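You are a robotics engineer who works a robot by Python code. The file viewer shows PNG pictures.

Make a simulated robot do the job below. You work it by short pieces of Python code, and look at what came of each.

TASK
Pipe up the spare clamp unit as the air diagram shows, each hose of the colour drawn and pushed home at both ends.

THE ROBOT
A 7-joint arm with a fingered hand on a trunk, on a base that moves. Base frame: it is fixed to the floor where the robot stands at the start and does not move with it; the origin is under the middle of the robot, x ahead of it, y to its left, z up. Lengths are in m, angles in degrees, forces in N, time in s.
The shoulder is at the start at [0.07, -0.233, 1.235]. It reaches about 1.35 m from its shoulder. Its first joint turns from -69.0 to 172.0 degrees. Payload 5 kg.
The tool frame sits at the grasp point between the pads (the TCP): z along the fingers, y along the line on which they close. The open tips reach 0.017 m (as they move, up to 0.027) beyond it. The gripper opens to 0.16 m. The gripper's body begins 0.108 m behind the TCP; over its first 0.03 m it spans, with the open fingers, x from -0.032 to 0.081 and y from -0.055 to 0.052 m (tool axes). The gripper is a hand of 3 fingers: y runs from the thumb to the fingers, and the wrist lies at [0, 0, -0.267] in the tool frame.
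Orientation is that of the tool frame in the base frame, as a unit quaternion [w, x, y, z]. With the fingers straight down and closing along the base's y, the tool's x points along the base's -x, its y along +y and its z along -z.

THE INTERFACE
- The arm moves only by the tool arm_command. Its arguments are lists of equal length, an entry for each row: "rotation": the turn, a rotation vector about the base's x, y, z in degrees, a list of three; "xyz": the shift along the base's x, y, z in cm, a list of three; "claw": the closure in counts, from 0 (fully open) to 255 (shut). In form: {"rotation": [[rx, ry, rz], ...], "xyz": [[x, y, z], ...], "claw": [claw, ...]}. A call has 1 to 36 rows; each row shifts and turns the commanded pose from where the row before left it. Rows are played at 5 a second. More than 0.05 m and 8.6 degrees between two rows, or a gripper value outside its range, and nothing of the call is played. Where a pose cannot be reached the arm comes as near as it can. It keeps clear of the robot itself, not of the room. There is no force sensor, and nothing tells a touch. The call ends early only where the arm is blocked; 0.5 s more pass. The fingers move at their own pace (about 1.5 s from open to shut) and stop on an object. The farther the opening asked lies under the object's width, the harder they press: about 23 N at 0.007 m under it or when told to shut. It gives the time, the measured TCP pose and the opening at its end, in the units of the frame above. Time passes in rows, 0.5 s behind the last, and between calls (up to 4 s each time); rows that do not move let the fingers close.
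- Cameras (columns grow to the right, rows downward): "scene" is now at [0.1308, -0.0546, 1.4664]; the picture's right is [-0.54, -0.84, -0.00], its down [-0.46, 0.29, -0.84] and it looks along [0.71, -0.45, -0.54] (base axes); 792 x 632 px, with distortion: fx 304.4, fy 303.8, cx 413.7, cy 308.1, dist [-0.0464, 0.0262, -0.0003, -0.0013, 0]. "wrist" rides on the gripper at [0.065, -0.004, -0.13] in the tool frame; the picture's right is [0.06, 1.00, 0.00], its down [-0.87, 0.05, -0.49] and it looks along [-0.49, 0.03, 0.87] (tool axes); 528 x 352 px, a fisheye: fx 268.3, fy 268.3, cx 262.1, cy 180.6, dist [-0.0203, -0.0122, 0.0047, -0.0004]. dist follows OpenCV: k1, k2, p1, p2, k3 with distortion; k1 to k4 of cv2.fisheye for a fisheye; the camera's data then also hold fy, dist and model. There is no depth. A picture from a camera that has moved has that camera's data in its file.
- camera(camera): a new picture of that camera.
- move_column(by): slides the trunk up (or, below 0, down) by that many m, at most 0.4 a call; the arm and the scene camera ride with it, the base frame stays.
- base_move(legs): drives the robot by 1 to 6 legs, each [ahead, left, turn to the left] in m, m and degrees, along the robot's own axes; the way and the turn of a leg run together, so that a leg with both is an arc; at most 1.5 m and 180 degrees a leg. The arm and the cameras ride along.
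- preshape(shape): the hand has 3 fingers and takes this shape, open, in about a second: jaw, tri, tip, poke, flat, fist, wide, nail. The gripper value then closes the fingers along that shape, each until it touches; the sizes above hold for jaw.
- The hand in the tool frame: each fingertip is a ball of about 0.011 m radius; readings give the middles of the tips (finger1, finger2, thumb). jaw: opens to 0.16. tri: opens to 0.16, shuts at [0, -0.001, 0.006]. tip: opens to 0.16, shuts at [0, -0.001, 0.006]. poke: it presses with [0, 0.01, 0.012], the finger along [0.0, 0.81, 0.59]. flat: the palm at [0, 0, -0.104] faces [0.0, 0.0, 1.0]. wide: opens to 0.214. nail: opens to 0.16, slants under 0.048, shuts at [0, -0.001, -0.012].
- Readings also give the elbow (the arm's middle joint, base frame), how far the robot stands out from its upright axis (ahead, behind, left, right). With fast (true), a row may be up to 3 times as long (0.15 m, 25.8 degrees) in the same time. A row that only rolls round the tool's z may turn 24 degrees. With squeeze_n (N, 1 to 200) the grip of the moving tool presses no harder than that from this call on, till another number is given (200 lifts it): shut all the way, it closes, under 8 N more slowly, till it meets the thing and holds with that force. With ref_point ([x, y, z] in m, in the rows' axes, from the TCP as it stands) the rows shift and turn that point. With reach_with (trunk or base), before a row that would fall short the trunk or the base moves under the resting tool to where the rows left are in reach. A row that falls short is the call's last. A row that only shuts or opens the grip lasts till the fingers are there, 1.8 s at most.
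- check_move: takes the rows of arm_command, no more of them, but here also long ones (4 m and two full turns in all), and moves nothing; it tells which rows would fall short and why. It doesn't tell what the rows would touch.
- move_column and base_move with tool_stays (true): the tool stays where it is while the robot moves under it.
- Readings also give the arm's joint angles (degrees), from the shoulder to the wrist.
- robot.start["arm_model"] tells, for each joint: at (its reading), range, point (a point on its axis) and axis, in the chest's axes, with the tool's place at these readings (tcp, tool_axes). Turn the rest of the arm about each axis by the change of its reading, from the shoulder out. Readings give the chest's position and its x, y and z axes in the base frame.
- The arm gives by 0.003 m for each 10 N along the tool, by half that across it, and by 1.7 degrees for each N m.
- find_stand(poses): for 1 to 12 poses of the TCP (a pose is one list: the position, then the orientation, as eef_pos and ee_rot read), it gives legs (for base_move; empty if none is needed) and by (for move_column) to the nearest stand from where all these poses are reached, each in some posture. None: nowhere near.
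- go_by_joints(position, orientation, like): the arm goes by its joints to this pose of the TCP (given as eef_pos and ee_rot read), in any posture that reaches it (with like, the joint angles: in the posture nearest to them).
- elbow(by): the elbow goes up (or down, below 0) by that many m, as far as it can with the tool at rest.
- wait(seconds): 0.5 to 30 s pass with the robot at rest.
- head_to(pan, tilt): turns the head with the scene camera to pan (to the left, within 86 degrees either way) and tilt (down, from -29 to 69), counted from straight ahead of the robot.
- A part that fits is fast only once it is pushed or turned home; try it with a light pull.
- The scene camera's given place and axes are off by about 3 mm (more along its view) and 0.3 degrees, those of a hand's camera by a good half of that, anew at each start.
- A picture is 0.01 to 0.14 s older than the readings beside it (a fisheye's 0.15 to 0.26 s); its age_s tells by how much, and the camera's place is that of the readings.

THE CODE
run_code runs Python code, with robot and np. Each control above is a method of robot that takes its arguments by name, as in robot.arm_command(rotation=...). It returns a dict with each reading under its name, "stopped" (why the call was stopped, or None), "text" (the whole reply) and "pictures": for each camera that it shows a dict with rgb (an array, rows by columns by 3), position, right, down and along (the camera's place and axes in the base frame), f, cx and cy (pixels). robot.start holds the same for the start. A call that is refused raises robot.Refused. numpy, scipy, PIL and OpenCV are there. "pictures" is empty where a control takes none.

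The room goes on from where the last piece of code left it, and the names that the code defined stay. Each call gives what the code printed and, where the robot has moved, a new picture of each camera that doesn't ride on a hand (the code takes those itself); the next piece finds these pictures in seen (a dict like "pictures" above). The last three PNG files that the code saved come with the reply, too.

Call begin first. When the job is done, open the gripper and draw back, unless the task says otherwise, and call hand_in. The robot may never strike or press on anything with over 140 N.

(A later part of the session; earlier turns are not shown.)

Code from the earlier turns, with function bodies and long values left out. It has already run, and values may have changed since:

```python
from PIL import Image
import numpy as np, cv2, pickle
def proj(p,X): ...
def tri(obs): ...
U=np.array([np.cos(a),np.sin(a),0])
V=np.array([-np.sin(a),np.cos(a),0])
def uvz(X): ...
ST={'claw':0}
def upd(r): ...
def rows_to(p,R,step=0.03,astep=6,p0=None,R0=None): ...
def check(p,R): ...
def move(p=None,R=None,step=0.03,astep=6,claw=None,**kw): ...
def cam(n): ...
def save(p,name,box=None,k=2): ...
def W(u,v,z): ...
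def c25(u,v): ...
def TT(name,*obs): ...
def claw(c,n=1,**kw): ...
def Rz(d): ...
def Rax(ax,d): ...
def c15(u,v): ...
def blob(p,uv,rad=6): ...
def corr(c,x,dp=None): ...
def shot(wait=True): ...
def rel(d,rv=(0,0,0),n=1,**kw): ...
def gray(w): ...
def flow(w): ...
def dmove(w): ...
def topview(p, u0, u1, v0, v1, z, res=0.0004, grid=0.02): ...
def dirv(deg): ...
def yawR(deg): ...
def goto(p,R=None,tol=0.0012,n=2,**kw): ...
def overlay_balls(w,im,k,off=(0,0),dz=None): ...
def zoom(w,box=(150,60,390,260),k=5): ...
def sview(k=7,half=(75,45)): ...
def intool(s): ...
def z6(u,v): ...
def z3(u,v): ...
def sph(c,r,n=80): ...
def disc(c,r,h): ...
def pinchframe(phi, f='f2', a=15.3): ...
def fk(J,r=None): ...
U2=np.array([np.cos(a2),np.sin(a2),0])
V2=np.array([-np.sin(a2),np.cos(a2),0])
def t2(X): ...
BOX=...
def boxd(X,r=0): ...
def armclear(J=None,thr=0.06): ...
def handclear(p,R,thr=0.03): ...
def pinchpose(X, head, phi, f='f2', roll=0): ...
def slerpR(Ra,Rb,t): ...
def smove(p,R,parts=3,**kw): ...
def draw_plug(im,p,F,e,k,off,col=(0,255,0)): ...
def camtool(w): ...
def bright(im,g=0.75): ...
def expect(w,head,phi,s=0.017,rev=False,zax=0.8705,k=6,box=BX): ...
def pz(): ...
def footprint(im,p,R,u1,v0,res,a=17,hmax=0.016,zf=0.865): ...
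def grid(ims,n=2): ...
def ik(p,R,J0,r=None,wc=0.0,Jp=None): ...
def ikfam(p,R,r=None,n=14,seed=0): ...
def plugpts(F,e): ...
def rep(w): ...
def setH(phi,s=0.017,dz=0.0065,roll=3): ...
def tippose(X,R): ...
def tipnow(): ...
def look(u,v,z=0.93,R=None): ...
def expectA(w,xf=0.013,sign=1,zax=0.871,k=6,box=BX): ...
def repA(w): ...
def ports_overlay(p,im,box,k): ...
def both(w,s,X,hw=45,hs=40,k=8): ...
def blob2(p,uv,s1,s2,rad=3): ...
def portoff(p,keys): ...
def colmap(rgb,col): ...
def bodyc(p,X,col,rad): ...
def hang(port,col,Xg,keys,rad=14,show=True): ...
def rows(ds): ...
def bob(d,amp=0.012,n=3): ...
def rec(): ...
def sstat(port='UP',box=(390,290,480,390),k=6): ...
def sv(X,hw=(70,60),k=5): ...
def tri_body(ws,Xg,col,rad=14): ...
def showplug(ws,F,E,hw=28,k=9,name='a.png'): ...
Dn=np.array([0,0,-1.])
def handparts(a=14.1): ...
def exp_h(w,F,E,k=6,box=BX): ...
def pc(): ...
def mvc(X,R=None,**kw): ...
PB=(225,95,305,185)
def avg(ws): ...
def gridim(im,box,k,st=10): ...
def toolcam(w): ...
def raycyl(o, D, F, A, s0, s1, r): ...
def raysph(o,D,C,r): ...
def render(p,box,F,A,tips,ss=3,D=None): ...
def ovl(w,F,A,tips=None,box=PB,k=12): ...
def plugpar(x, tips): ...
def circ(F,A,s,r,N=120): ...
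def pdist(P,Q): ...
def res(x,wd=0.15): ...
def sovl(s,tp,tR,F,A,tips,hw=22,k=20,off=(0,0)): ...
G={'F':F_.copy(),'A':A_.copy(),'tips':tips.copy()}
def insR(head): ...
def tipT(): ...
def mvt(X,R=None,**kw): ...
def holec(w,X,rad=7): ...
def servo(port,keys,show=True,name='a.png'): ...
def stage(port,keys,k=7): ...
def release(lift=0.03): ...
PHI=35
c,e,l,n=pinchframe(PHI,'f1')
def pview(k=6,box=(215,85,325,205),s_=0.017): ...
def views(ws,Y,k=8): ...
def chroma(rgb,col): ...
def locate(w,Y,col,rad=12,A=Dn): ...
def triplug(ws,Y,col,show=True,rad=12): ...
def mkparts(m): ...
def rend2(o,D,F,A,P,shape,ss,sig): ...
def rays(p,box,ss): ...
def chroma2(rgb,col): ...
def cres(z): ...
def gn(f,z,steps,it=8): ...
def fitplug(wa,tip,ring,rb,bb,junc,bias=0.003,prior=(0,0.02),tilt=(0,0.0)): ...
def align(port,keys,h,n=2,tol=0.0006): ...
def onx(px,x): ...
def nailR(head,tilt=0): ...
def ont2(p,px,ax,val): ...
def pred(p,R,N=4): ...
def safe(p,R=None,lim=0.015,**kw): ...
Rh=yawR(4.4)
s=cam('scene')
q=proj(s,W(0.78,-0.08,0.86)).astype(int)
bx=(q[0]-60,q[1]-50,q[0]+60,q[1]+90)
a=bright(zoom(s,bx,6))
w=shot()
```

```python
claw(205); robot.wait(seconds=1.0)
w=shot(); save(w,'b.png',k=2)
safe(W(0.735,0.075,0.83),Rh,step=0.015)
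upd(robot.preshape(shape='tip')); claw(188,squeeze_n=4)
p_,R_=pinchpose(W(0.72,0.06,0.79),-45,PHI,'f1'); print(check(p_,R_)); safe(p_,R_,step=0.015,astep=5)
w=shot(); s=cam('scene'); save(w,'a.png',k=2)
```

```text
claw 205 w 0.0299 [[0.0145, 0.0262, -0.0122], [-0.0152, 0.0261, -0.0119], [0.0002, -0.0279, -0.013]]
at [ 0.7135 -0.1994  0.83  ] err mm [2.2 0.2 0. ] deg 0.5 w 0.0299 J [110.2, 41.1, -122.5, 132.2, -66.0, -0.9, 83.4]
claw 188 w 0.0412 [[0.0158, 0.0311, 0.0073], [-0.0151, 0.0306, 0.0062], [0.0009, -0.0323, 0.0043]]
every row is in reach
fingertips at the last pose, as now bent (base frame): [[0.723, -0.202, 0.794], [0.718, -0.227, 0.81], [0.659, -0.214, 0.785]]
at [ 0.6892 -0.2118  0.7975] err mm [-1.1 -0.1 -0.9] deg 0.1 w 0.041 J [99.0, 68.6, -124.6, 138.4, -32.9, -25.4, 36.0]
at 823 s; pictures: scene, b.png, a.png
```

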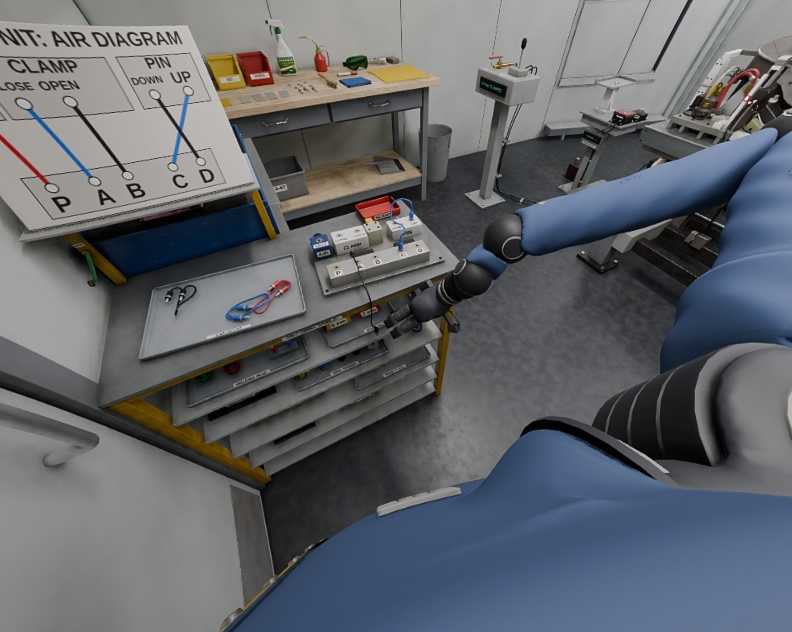

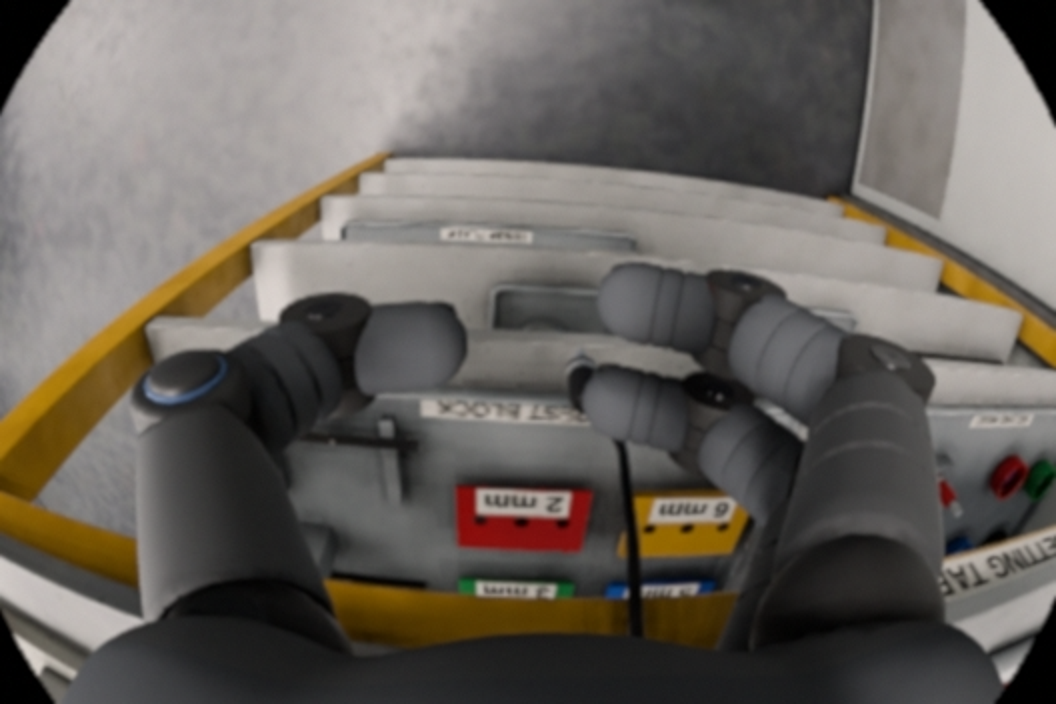

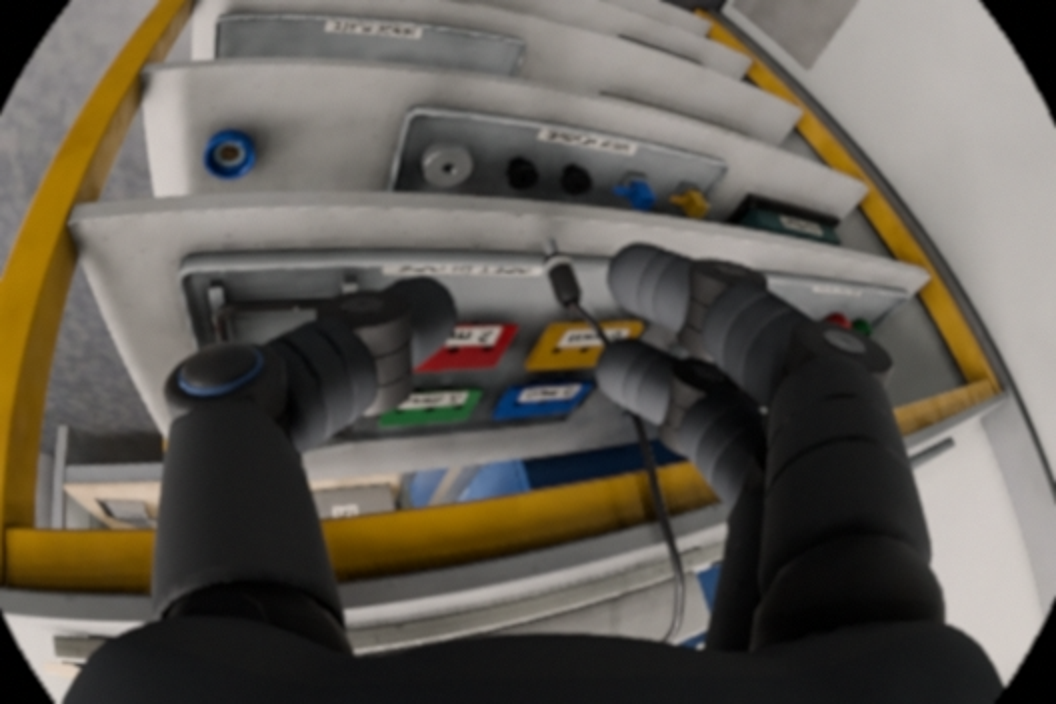

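```python
Y,r_=tri([(w,(281,140)),(s,(375,331))]); print(uvz(Y),r_)
def survey(Y,col,heads=(-20,-70,-50),dist=0.05,dz=0.015):
    ws=[]
    for h in heads:
        X=Y-dirv(h)*dist+[0,0,dz]
        for ex in np.arange(0,0.06,0.005):
            p_,R_=pinchpose(X+V2*ex,h,PHI,'f1'); hc=handclear(p_,R_)
            if min([v[0] for v in hc.values()]+[1])>0.018: break
        safe(p_,R_,step=0.02); ws.append(shot())
    return ws
ws=survey(Y,'black')
Y=triplug(ws,Y,'black')
print([(h,min([(v[0],k,v[1]) for k,v in handclear(*pinchpose(Y+[0,0,0.003],h,PHI,'f1')).items()]+[(0.03,'','')])) for h in (-70,-60,-50,-40)])
```

```text
[0.7843 0.0023 0.73  ] [array([-0.2,  0.5]), array([0. , 0.2])]
at [ 0.7019 -0.2219  0.7524] err mm [-1.6  0.8 -1. ] deg 0.1 w 0.041 J [95.6, 66.1, -123.0, 129.4, -32.1, -6.2, 11.3]
at [ 0.7287 -0.2388  0.7532] err mm [-0.2 -0.9 -0.2] deg 0.4 w 0.041 J [94.2, 51.6, -123.2, 140.3, -43.6, -50.3, 78.2]
at [ 0.7143 -0.2412  0.7532] err mm [ 1.5  0.1 -0.2] deg 0.4 w 0.041 J [90.5, 62.3, -120.2, 135.9, -31.0, -33.4, 40.5]
plug [0.7829 0.0038 0.7337] [array([0.2, 0.6]), array([-0.4, -1.5]), array([-0.3,  1. ])] [0.064, 0.106, 0.064]
[(-70, (0.002, 'rail', 'f2mj')), (-60, (0.008, 'rail', 'f2mj')), (-50, (0.01, 'sh1', 'tnail')), (-40, (0.003, 'table', 'palm'))]
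at 829 s; pictures: scene, a.png
```

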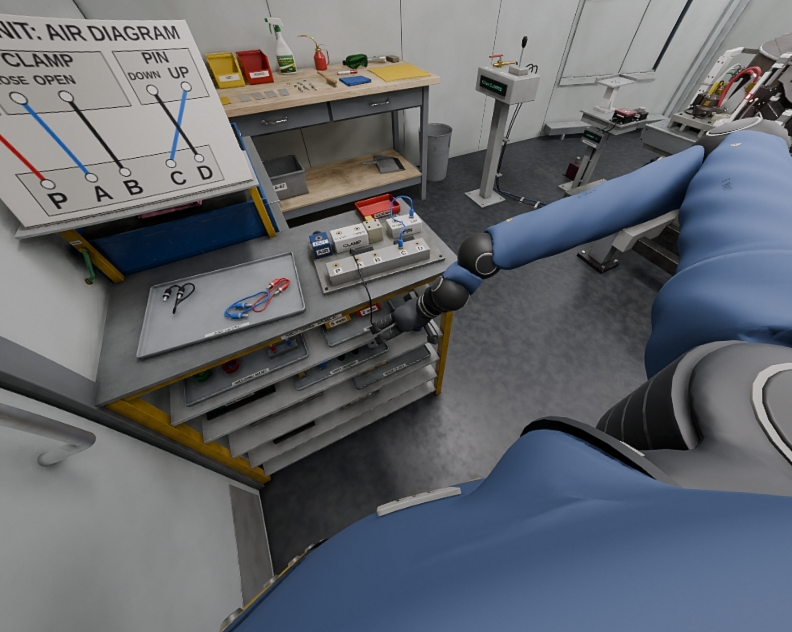

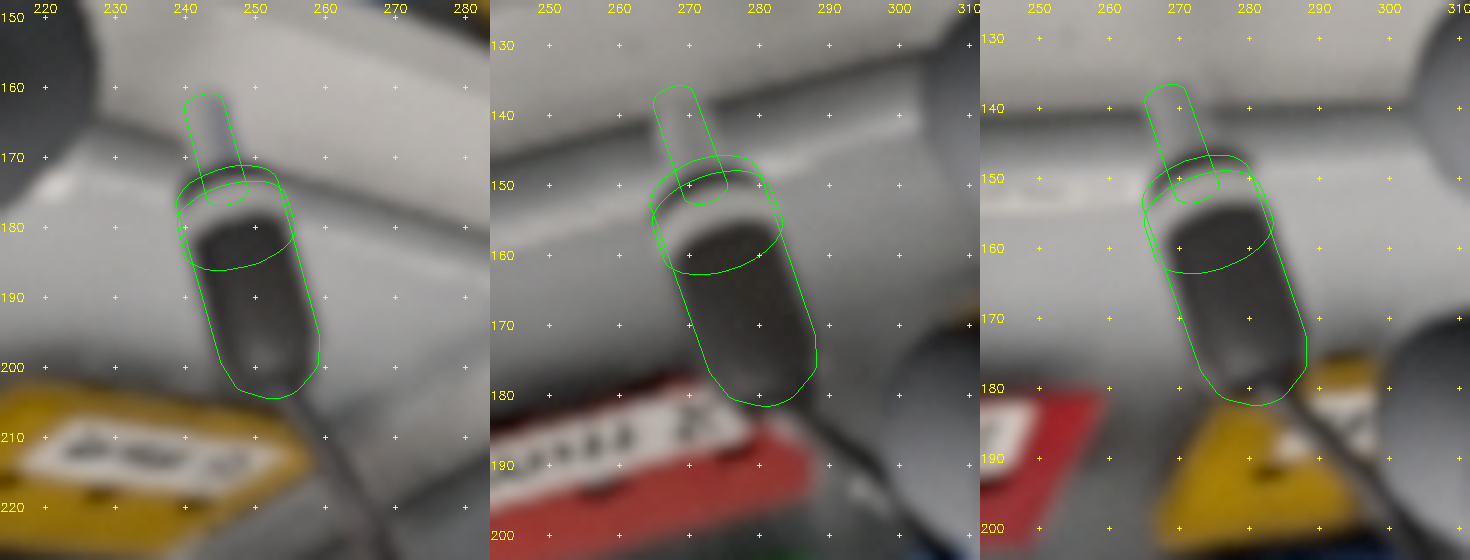

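```python
def approach(Y,col,h=-52,s_=16,cl=182):
    Xp=Y+[0,0,(s_-13)/1000]; claw(cl,squeeze_n=4); ims=[]
    move(*pinchpose(Xp-dirv(h)*0.04,h,PHI,'f1'),step=0.02)
    move(*pinchpose(Xp-dirv(h)*0.012,h,PHI,'f1'),step=0.008)
    for i in range(2):
        w,a=pview(s_=s_/1000); draw_plug(a,w,Y+Dn*0.013,Dn,6,(215,85),col=(255,0,0)); ims.append(a)
        o=locate(w,Y,col); tp,tR=camtool(w); d=Xp-(tp+tR@c)
        print('img off',(o[0]-proj(w,Y)).round(1),round(float(o[1]),3),'target-pinch (fwd,right,up)',np.round([d@dirv(h)*1e3,d@dirv(h+90)*1e3,d[2]*1e3],1))
        if i==0: move(*pinchpose(Xp,h,PHI,'f1'),step=0.005)
    save(np.hstack(ims),'a.png',k=1); return Xp
Xp=approach(Y,'black')
```

```text
claw 182 w 0.0442 [[0.015, 0.0334, 0.0068], [-0.0145, 0.0343, 0.006], [0.0001, -0.0339, 0.0051]]
at [ 0.716  -0.2487  0.7451] err mm [-0.4 -0.3  0.1] deg 0.3 w 0.0444 J [90.1, 60.5, -120.9, 134.9, -30.6, -34.8, 43.0]
at [ 0.724  -0.2757  0.7446] err mm [-0.3 -0.4 -0.4] deg 0.3 w 0.0444 J [91.1, 57.2, -120.7, 133.0, -31.3, -34.5, 45.5]
pinch at [0.7762 0.0122 0.7371]
img off [ 0.1 -0.2] 0.103 target-pinch (fwd,right,up) [10.7  0.1 -0.4]
at [ 0.7275 -0.2875  0.7455] err mm [-0.2 -0.7  0.5] deg 0.4 w 0.0444 J [91.1, 55.9, -120.1, 132.2, -32.0, -34.5, 47.1]
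pinch at [0.7835 0.0042 0.7379]
img off [-0.2 -0.1] 0.083 target-pinch (fwd,right,up) [-0.1 -0.8 -1.2]
at 833 s; pictures: scene, a.png
```

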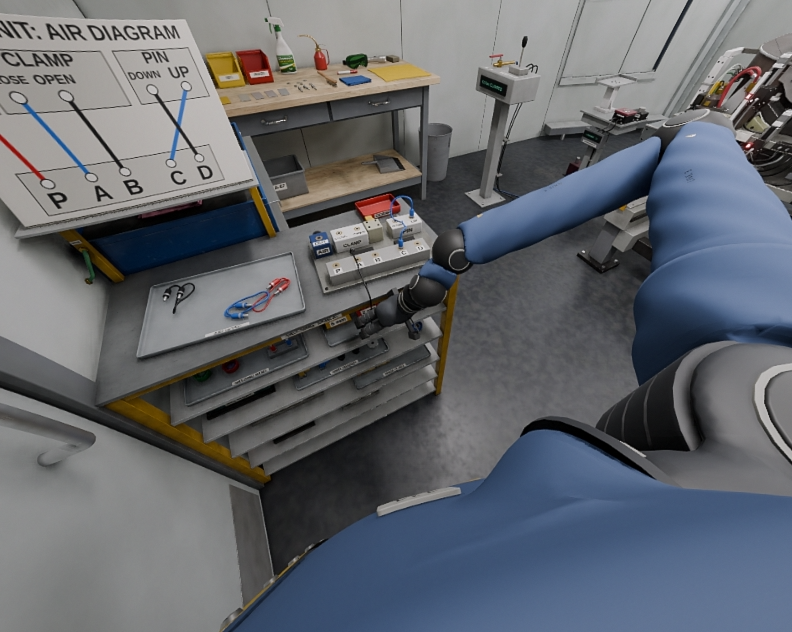

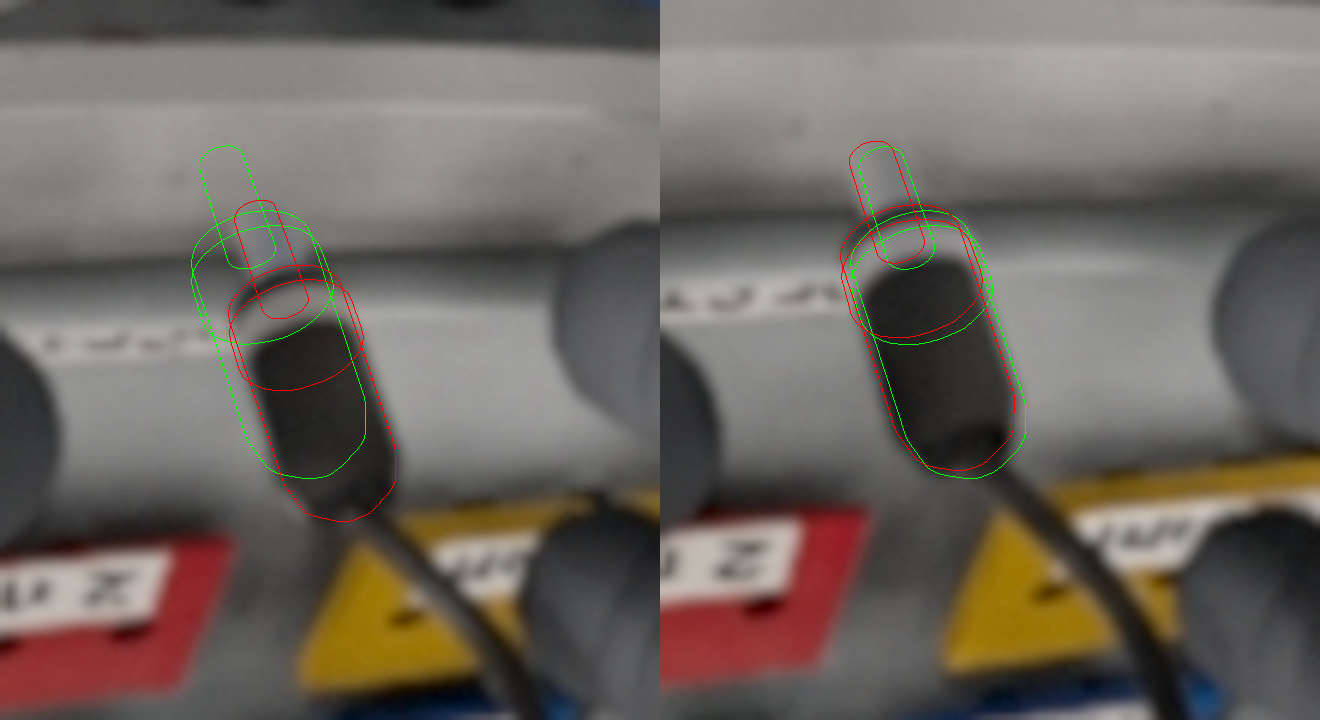

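```python
def trim(h,f,r,u): rel(dirv(h)*f/1e3+dirv(h+90)*r/1e3+[0,0,u/1e3],n=1)
def softclose():
    claw(222); w,a=pview(k=5,s_=0.016)
    claw(255,n=2,squeeze_n=4); w,b=pview(k=5,s_=0.016); t=np.array(ST['r']['fingertips']); print('gap',np.linalg.norm(t[0]-t[2]))
    save(np.hstack([a,b]),'a.png',k=1)
trim(-52,-0.6,-1.3,-1.2)
softclose()
```

```text
claw 222 w 0.0211 [[0.0153, 0.0204, 0.0064], [-0.0148, 0.0212, 0.006], [0.0, -0.0215, 0.0046]]
pinch at [0.7812 0.0035 0.7362]
claw 255 w 0.0 [[0.0152, 0.0137, 0.0071], [-0.0151, 0.0036, 0.0055], [-0.0001, -0.0147, 0.0052]]
pinch at [0.7812 0.0035 0.7362]
gap 0.03162910052467506
at 838 s; pictures: scene, a.png
```

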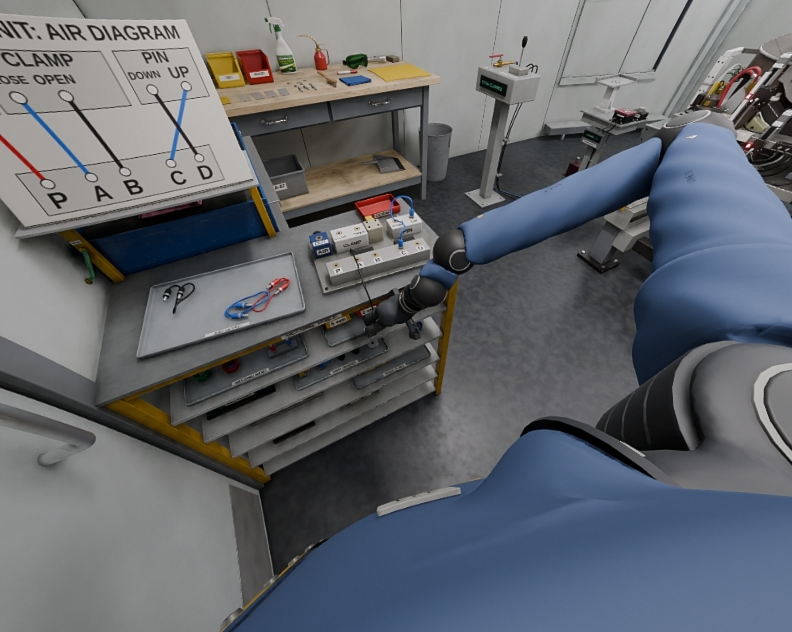

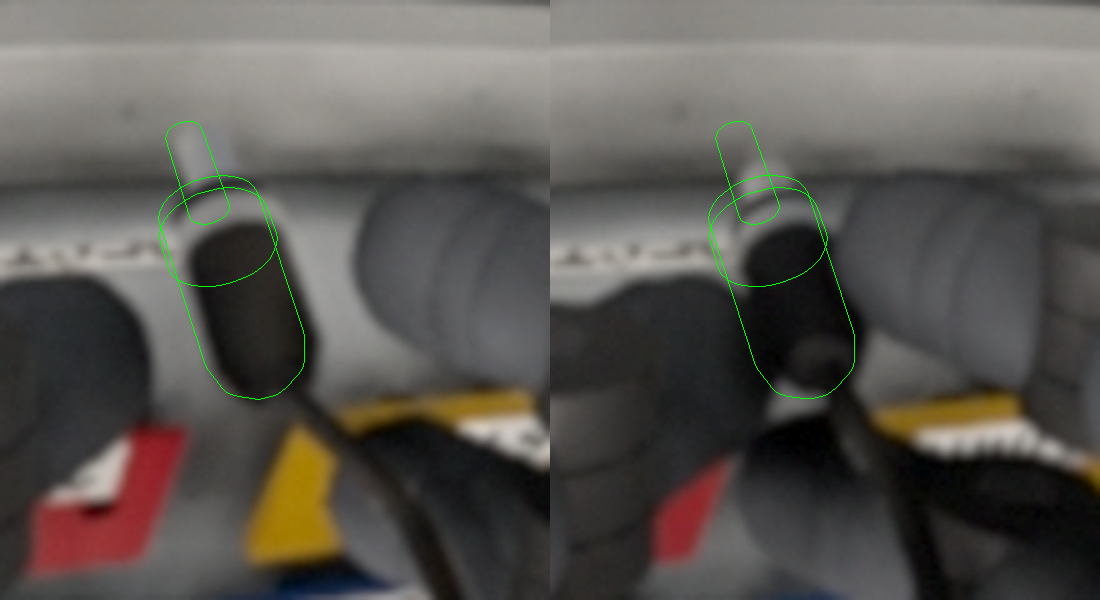

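```python
def firm(fs=(7,13,25)):
    ims=[]
    for f in fs:
        claw(255,n=3,squeeze_n=f); w,a=pview(k=5,s_=0.016); ims.append(bright(a,0.75)); t=np.array(ST['r']['fingertips']); print('gap',np.linalg.norm(t[0]-t[2]))
    save(np.hstack(ims),'a.png',k=1)
firm()
```

```text
claw 255 w 0.0001 [[0.0162, 0.0141, 0.0073], [-0.0149, 0.0025, 0.0044], [0.0, -0.0132, 0.0045]]
pinch at [0.7813 0.0036 0.7362]
gap 0.03186800903727749
claw 255 w 0.0001 [[0.0162, 0.0141, 0.0073], [-0.0139, 0.0013, 0.0042], [0.0003, -0.0117, 0.0039]]
pinch at [0.7813 0.0036 0.7362]
gap 0.030496065319972017
claw 255 w 0.0001 [[0.0162, 0.0141, 0.0073], [-0.0148, -0.0008, 0.0042], [0.0002, -0.0108, 0.0042]]
pinch at [0.7813 0.0036 0.7362]
gap 0.02975936827286493
at 841 s; pictures: scene, a.png
```

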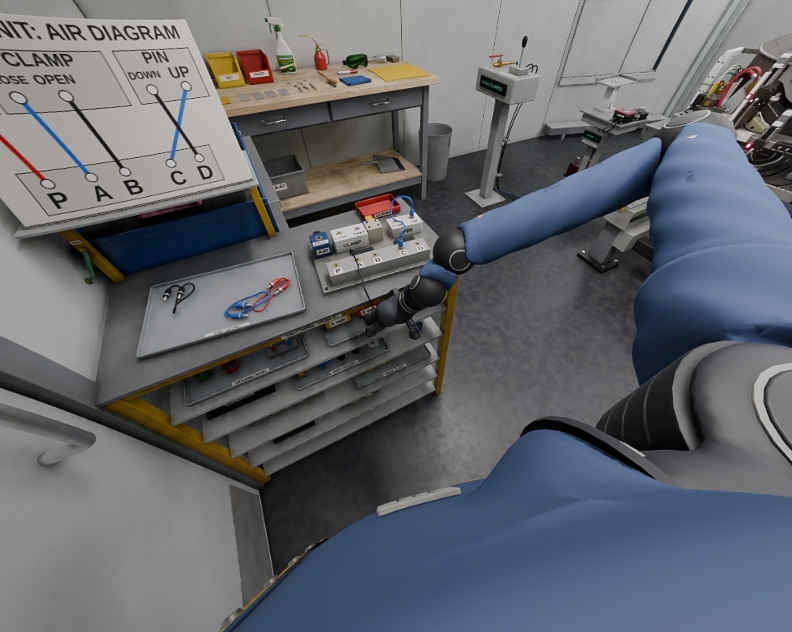

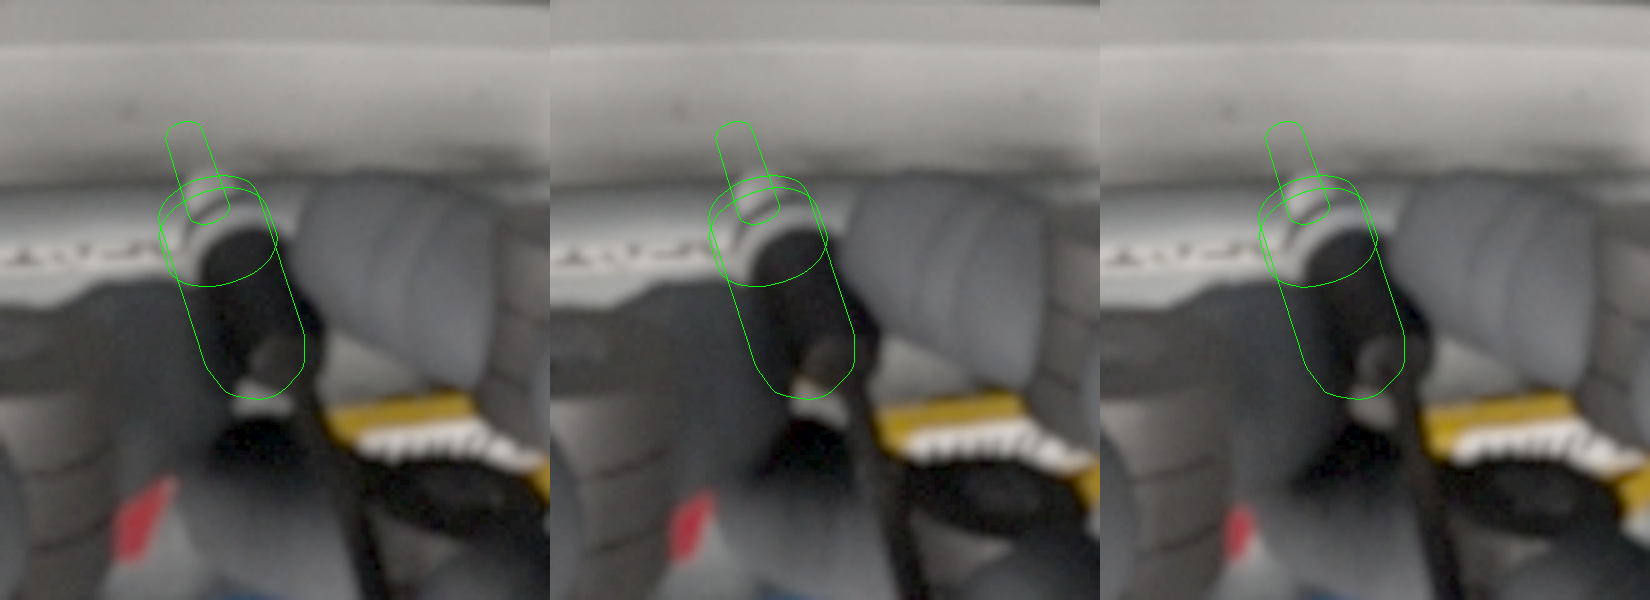

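```python
mvc(W(0.765,0.05,0.75),step=0.012)
mvc(W(0.76,0.055,0.89),step=0.015)
mvc(W(0.76,0.02,1.0),step=0.015)
mvc(W(0.76,-0.06,1.10),step=0.015)
w=shot(); s=cam('scene'); wa=avg([w,shot(False),shot(False)]); sA=s; print(ST['r']['fingertips'])
save(gridim(bright(zoom(wa,PB,12),0.6),PB,12),'a.png',k=1); save(w,'b.png',k=2)
```

```text
at [ 0.7291 -0.2378  0.7581] err mm [ 1.1 -0.5 -0.3] deg 0.2 w 0.0001 J [88.8, 60.2, -120.5, 136.5, -30.5, -37.5, 43.7]
at [ 0.7237 -0.2311  0.8976] err mm [-1.5 -0.3 -0.8] deg 0.4 w 0.0001 J [114.6, 59.8, -127.7, 144.2, -41.5, -26.9, 62.0]
at [ 0.7139 -0.2624  1.009 ] err mm [1.6 0.9 0.6] deg 0.0 w 0.0001 J [125.1, 59.1, -120.9, 142.3, -50.0, -12.7, 70.2]
at [ 0.6815 -0.3377  1.1092] err mm [-1.5  0.1  0.8] deg 0.2 w 0.0001 J [131.1, 56.1, -116.8, 131.1, -53.0, 1.2, 68.2]
[[0.0162, 0.0141, 0.0073], [-0.0146, -0.0013, 0.0032], [0.0002, -0.0108, 0.0042]]
at 851 s; pictures: scene, a.png, b.png
```

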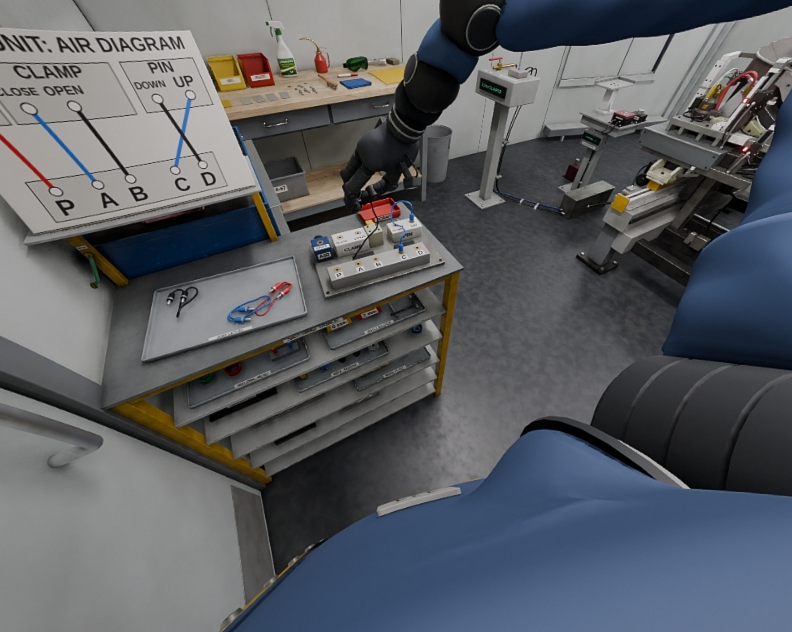

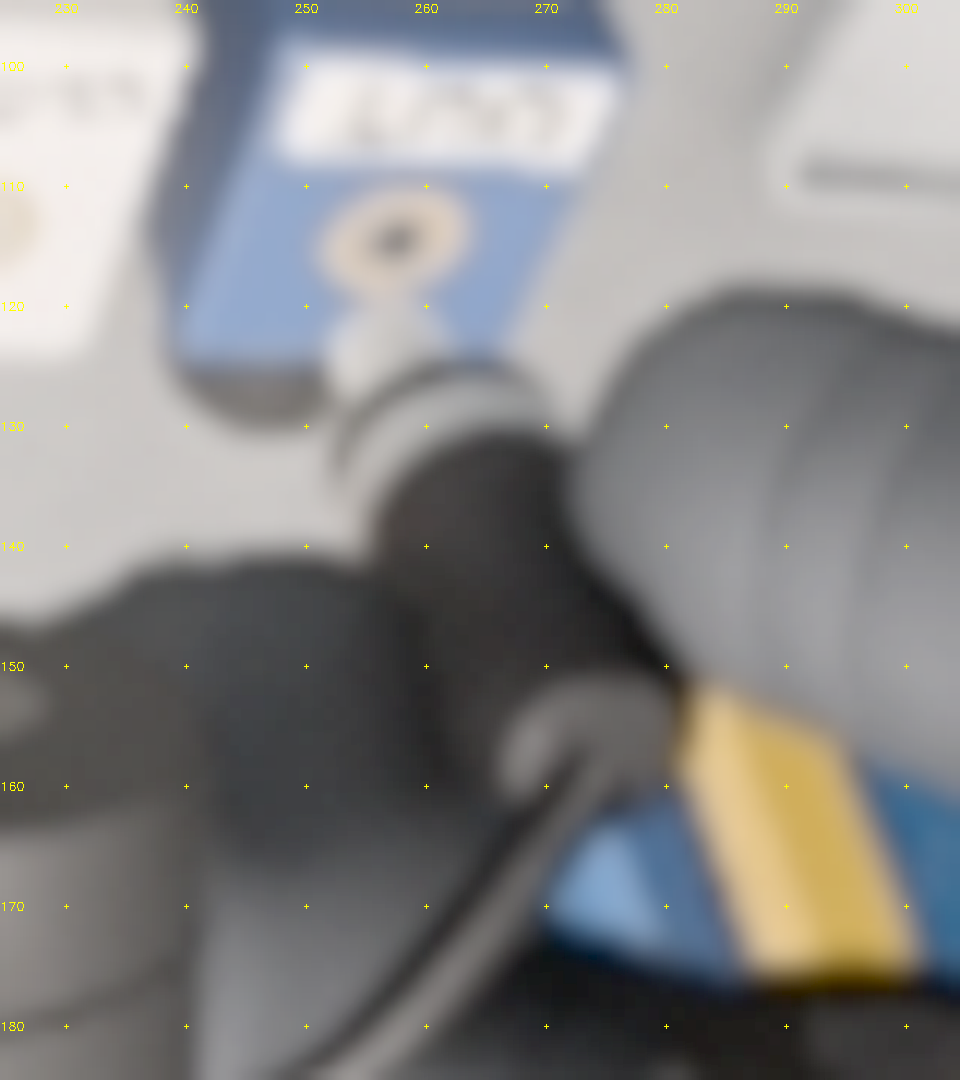

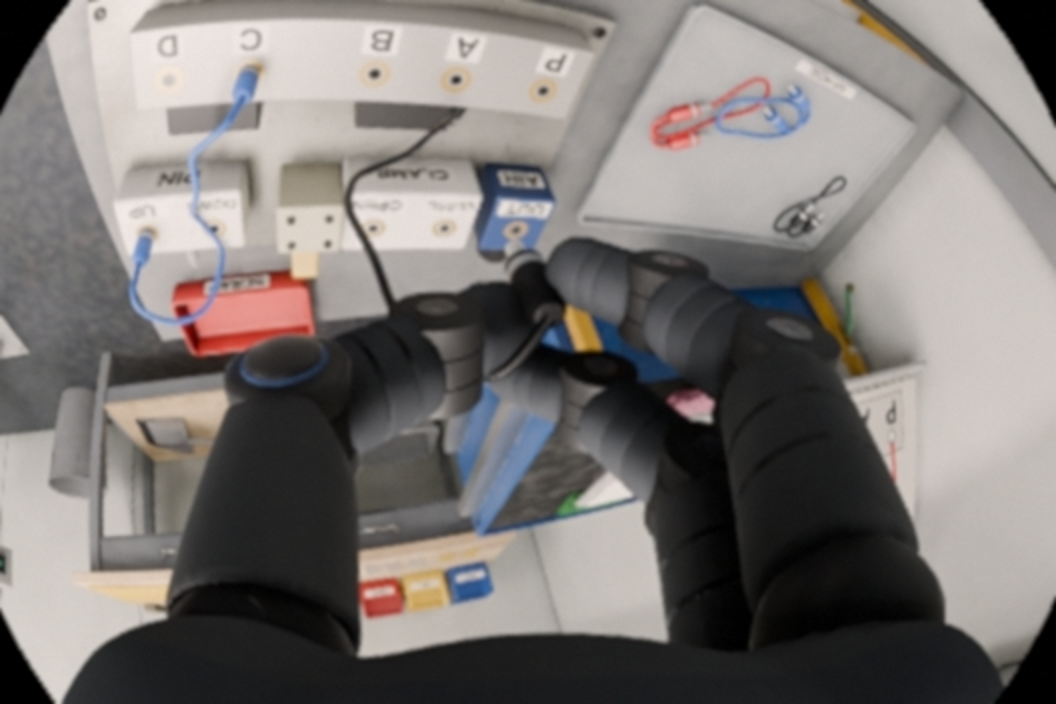

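```python
fitplug(wa,[(252.3,123.5),(253.7,120.9),(257,119.6)],[(252.3,133),(254,128.7),(257.5,125.7),(262,124.3),(266.5,124.8)],[(253.7,133.5),(256,129),(259.5,126.7),(264,125.7)],[(255.5,138),(257.5,134),(261,131.5),(265,130.5),(269,131)],(274.5,157.5),bias=0.0,prior=(0.5,0.3))
def lowparts():
    t=G['tips']; P={'f1':t[0]+G['A']*0.011,'f2':t[1]+G['A']*0.011,'th':t[2]+G['A']*0.011}
    for sx in (-1,1):
        P['f1n%d'%sx]=t[0]+[sx*0.0055,-0.0019,0.0125]; P['f2n%d'%sx]=t[1]+[sx*0.0055,-0.0019,0.0125]; P['thn%d'%sx]=t[2]+[sx*0.0055,-0.0047,0.0134]
    print({k:round((G['F']-v)@G['A']*1000,1) for k,v in P.items()})
lowparts()
a=ovl(wa,G['F'],G['A'],wa['tips'],k=8); b=sovl(sA,wa['tp'],wa['tR'],G['F'],G['A'],wa['tips'],hw=18,k=20)
save(np.hstack([a,b]),'a.png',k=1)
```

```text
de,dl,s,tilt_l,tilt_e [  1.56   0.53  15.83 -16.54  -7.8 ] rms 0.26 F [ 0.0105 -0.0019  0.0215] A [ 0.2023 -0.2879  0.9361]
{'f1': np.float64(5.7), 'f2': np.float64(11.3), 'th': np.float64(4.7), 'f1n-1': np.float64(5.6), 'f2n-1': np.float64(11.2), 'thn-1': np.float64(2.9), 'f1n1': np.float64(3.3), 'f2n1': np.float64(9.0), 'thn1': np.float64(0.7)}
at 851 s; pictures: a.png
```

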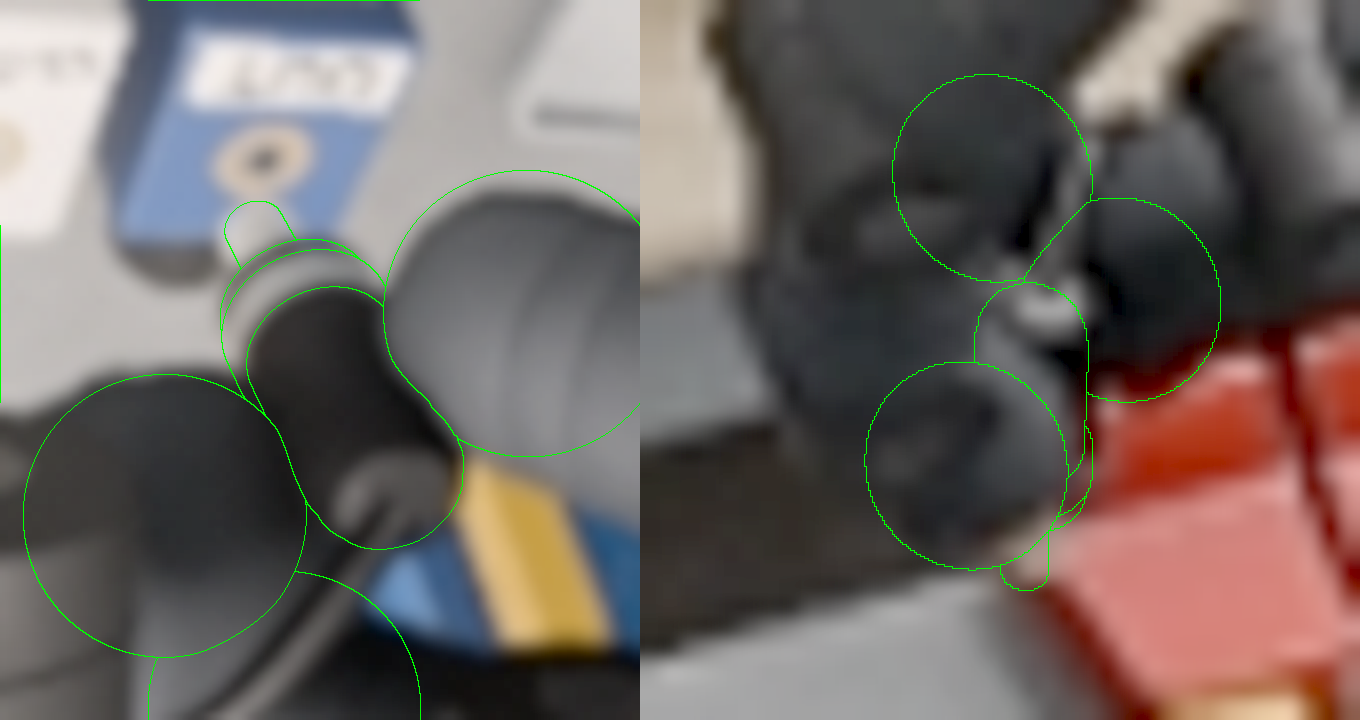

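```python
RI=insR(-45)
def safet(X,R=None,**kw):
    R=ST['R'] if R is None else R
    return safe(np.array(X)-R@tipT(),R,**kw)
safet(W(0.78,-0.10,1.16),RI,step=0.012,astep=3)
safet(W(0.77,-0.09,1.25),RI,step=0.012)
robot.wait(seconds=1.0); w=shot(); s=cam('scene'); save(w,'a.png',k=2)
q=proj(s,W(0.76,-0.1,1.1)).astype(int); save(bright(zoom(s,(q[0]-70,max(q[1]-90,0),q[0]+70,q[1]+90),5)),'b.png',k=1)
```

```text
at [ 0.6853 -0.384   1.1945] err mm [ 1.7  0.1 -1.3] deg 0.1 w 0.0001 J [134.4, 43.8, -115.6, 110.6, -62.3, 30.9, 60.8]
at [ 0.6761 -0.371   1.2861] err mm [-1.9  0.1  0.3] deg 0.2 w 0.0001 J [140.5, 42.7, -114.4, 106.1, -67.6, 38.5, 57.9]
at 858 s; pictures: scene, a.png, b.png
```

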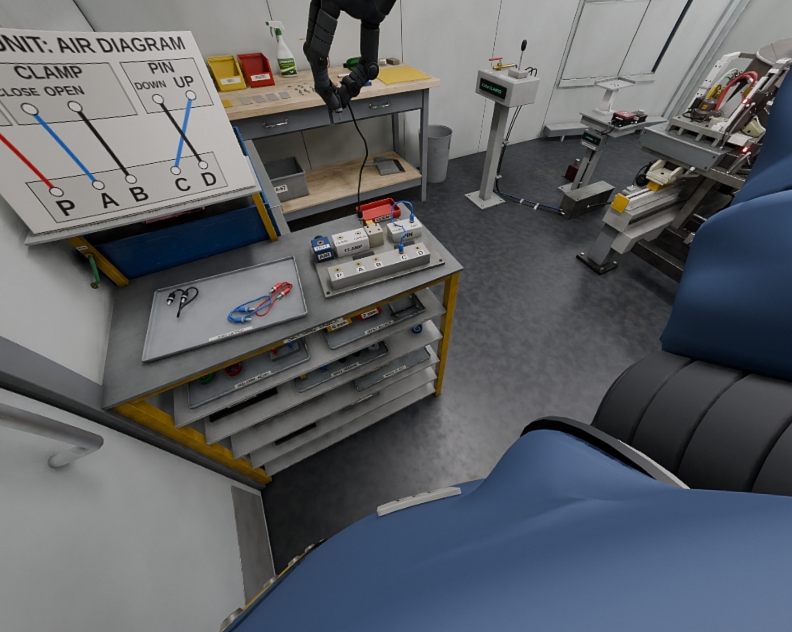

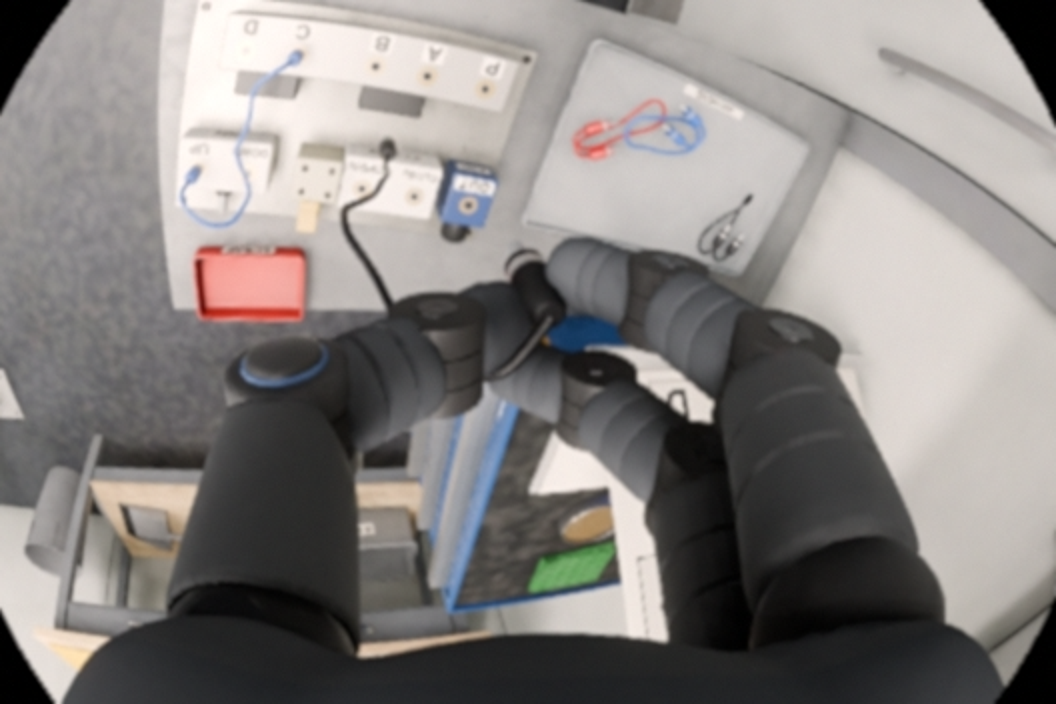

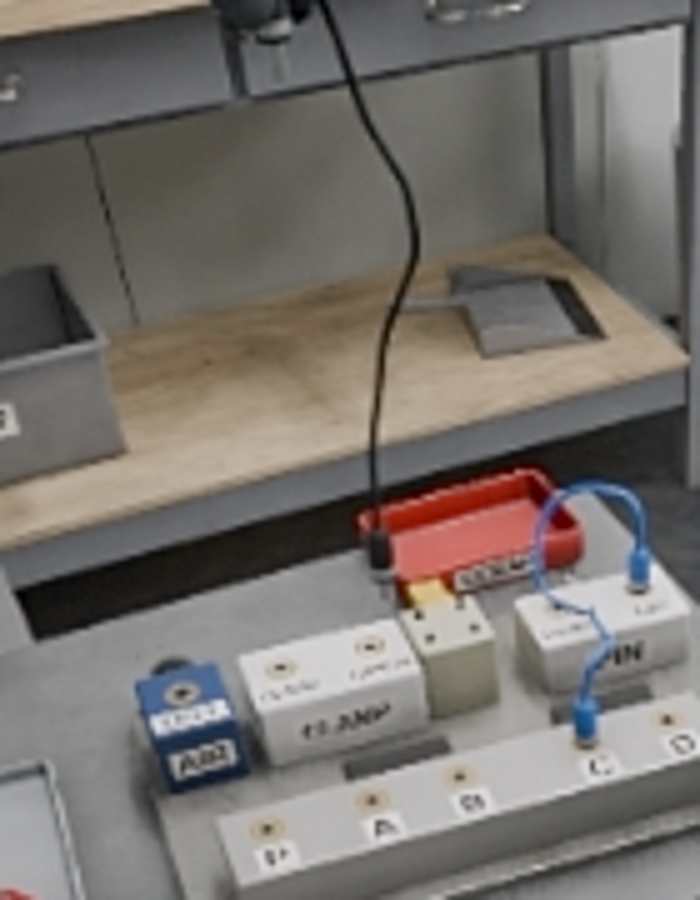

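```python
Yd,r_=tri([(w,(194,74)),(s,(q[0]-70+380/5,max(q[1]-90,0)+550/5))]); T=ST['p']+ST['R']@tipT(); OFF=Yd-T; print(uvz(Yd),r_,uvz(OFF))
safet(W(0.68,-0.01,1.22),RI,step=0.015)
safet(W(0.55,-0.02,1.20),RI,step=0.015)
safet(W(0.465,-0.11,1.17),RI,step=0.012)
robot.wait(seconds=1.0); w=shot(); s=cam('scene'); save(w,'a.png',k=2); wR1=w
```

```text
[ 0.7468 -0.1355  1.028 ] [array([-0.6, -0.4]), array([-0.4, -0.1])] [-0.0213 -0.0442 -0.2222]
at [ 0.6241 -0.2654  1.2523] err mm [ 0.6 -1.7 -3.5] deg 0.5 w 0.0001 J [144.9, 54.9, -116.4, 117.0, -71.1, 37.7, 55.4]
at [ 0.4979 -0.2246  1.2365] err mm [-1.   0.8  0.7] deg 0.5 w 0.0001 J [149.0, 62.5, -123.5, 111.4, -79.8, 37.6, 38.0]
at [ 0.3866 -0.2779  1.2088] err mm [-0.2  0.1  3. ] deg 0.4 w 0.0001 J [143.8, 60.1, -128.6, 96.1, -78.9, 36.7, 22.9]
at 870 s; pictures: scene, a.png
```

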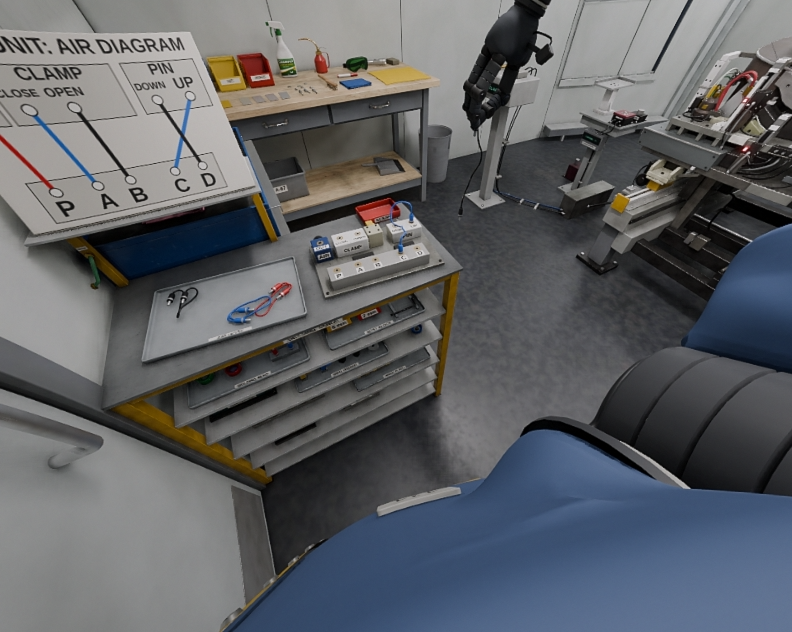

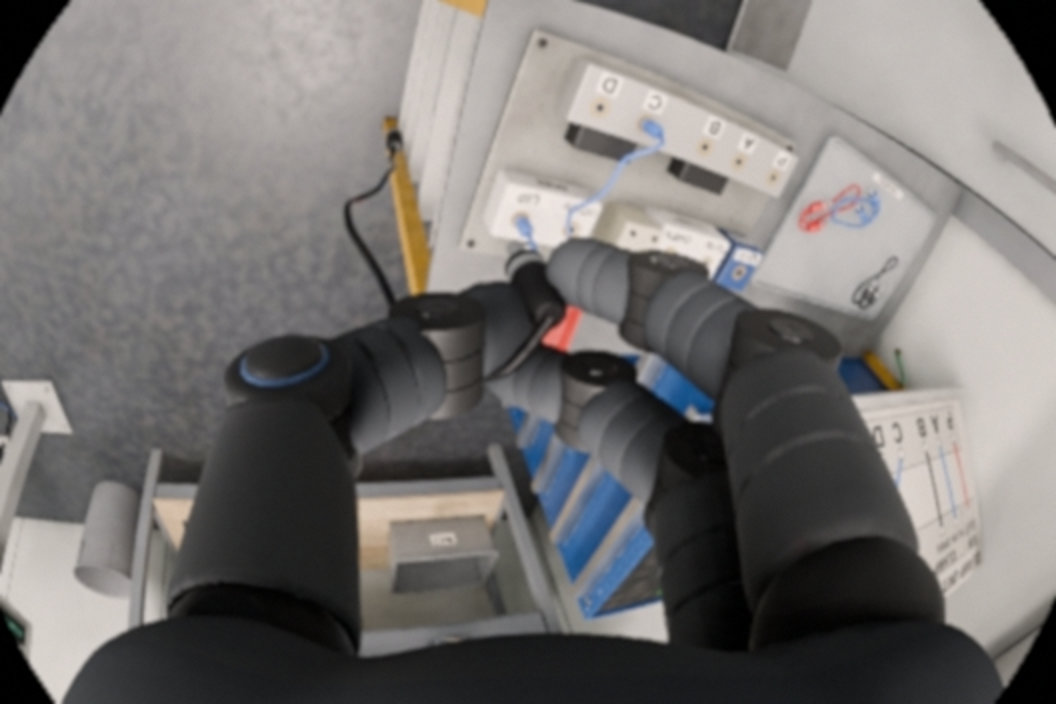

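```python
safet(W(0.47,-0.11,0.96),RI,step=0.015)
w=shot(); wR2=w
def boxlines(w,keys,k=2):
    im=np.array(Image.fromarray(w['rgb']).resize((528*k,352*k),Image.BICUBIC))
    for key in keys:
        f,lo,hi=BOX[key]; lo=np.array(lo,float); hi=np.array(hi,float); B=np.stack([U2,V2,[0,0,1]]) if f is t2 else np.stack([U,V,[0,0,1]])
        for ax in range(3):
            o=[a for a in range(3) if a!=ax]
            for i in (0,1):
                for j in (0,1):
                    P=np.zeros((40,3)); P[:,ax]=np.linspace(lo[ax],hi[ax],40); P[:,o[0]]=(lo,hi)[i][o[0]]; P[:,o[1]]=(lo,hi)[j][o[1]]
                    X=P@B; ok=(X-w['position'])@w['along']>0.01; q=(proj(w,X[ok])+.5)*k if ok.sum()>1 else None
                    if q is not None: cv2.polylines(im,[q.astype(np.int32)],False,{'table':(0,255,0),'sh1':(255,0,0),'rail':(0,0,255)}.get(key,(255,0,255)),1)
    return im
save(boxlines(w,['table','sh1','rail','leg']),'a.png',k=1); save(w,'b.png',k=2)
```

```text
at [ 0.3918 -0.2807  0.9966] err mm [ 0.3 -0.9  0.8] deg 0.1 w 0.0001 J [125.5, 67.0, -124.8, 103.1, -67.2, 23.1, 25.5]
at 874 s; pictures: scene, a.png, b.png
```

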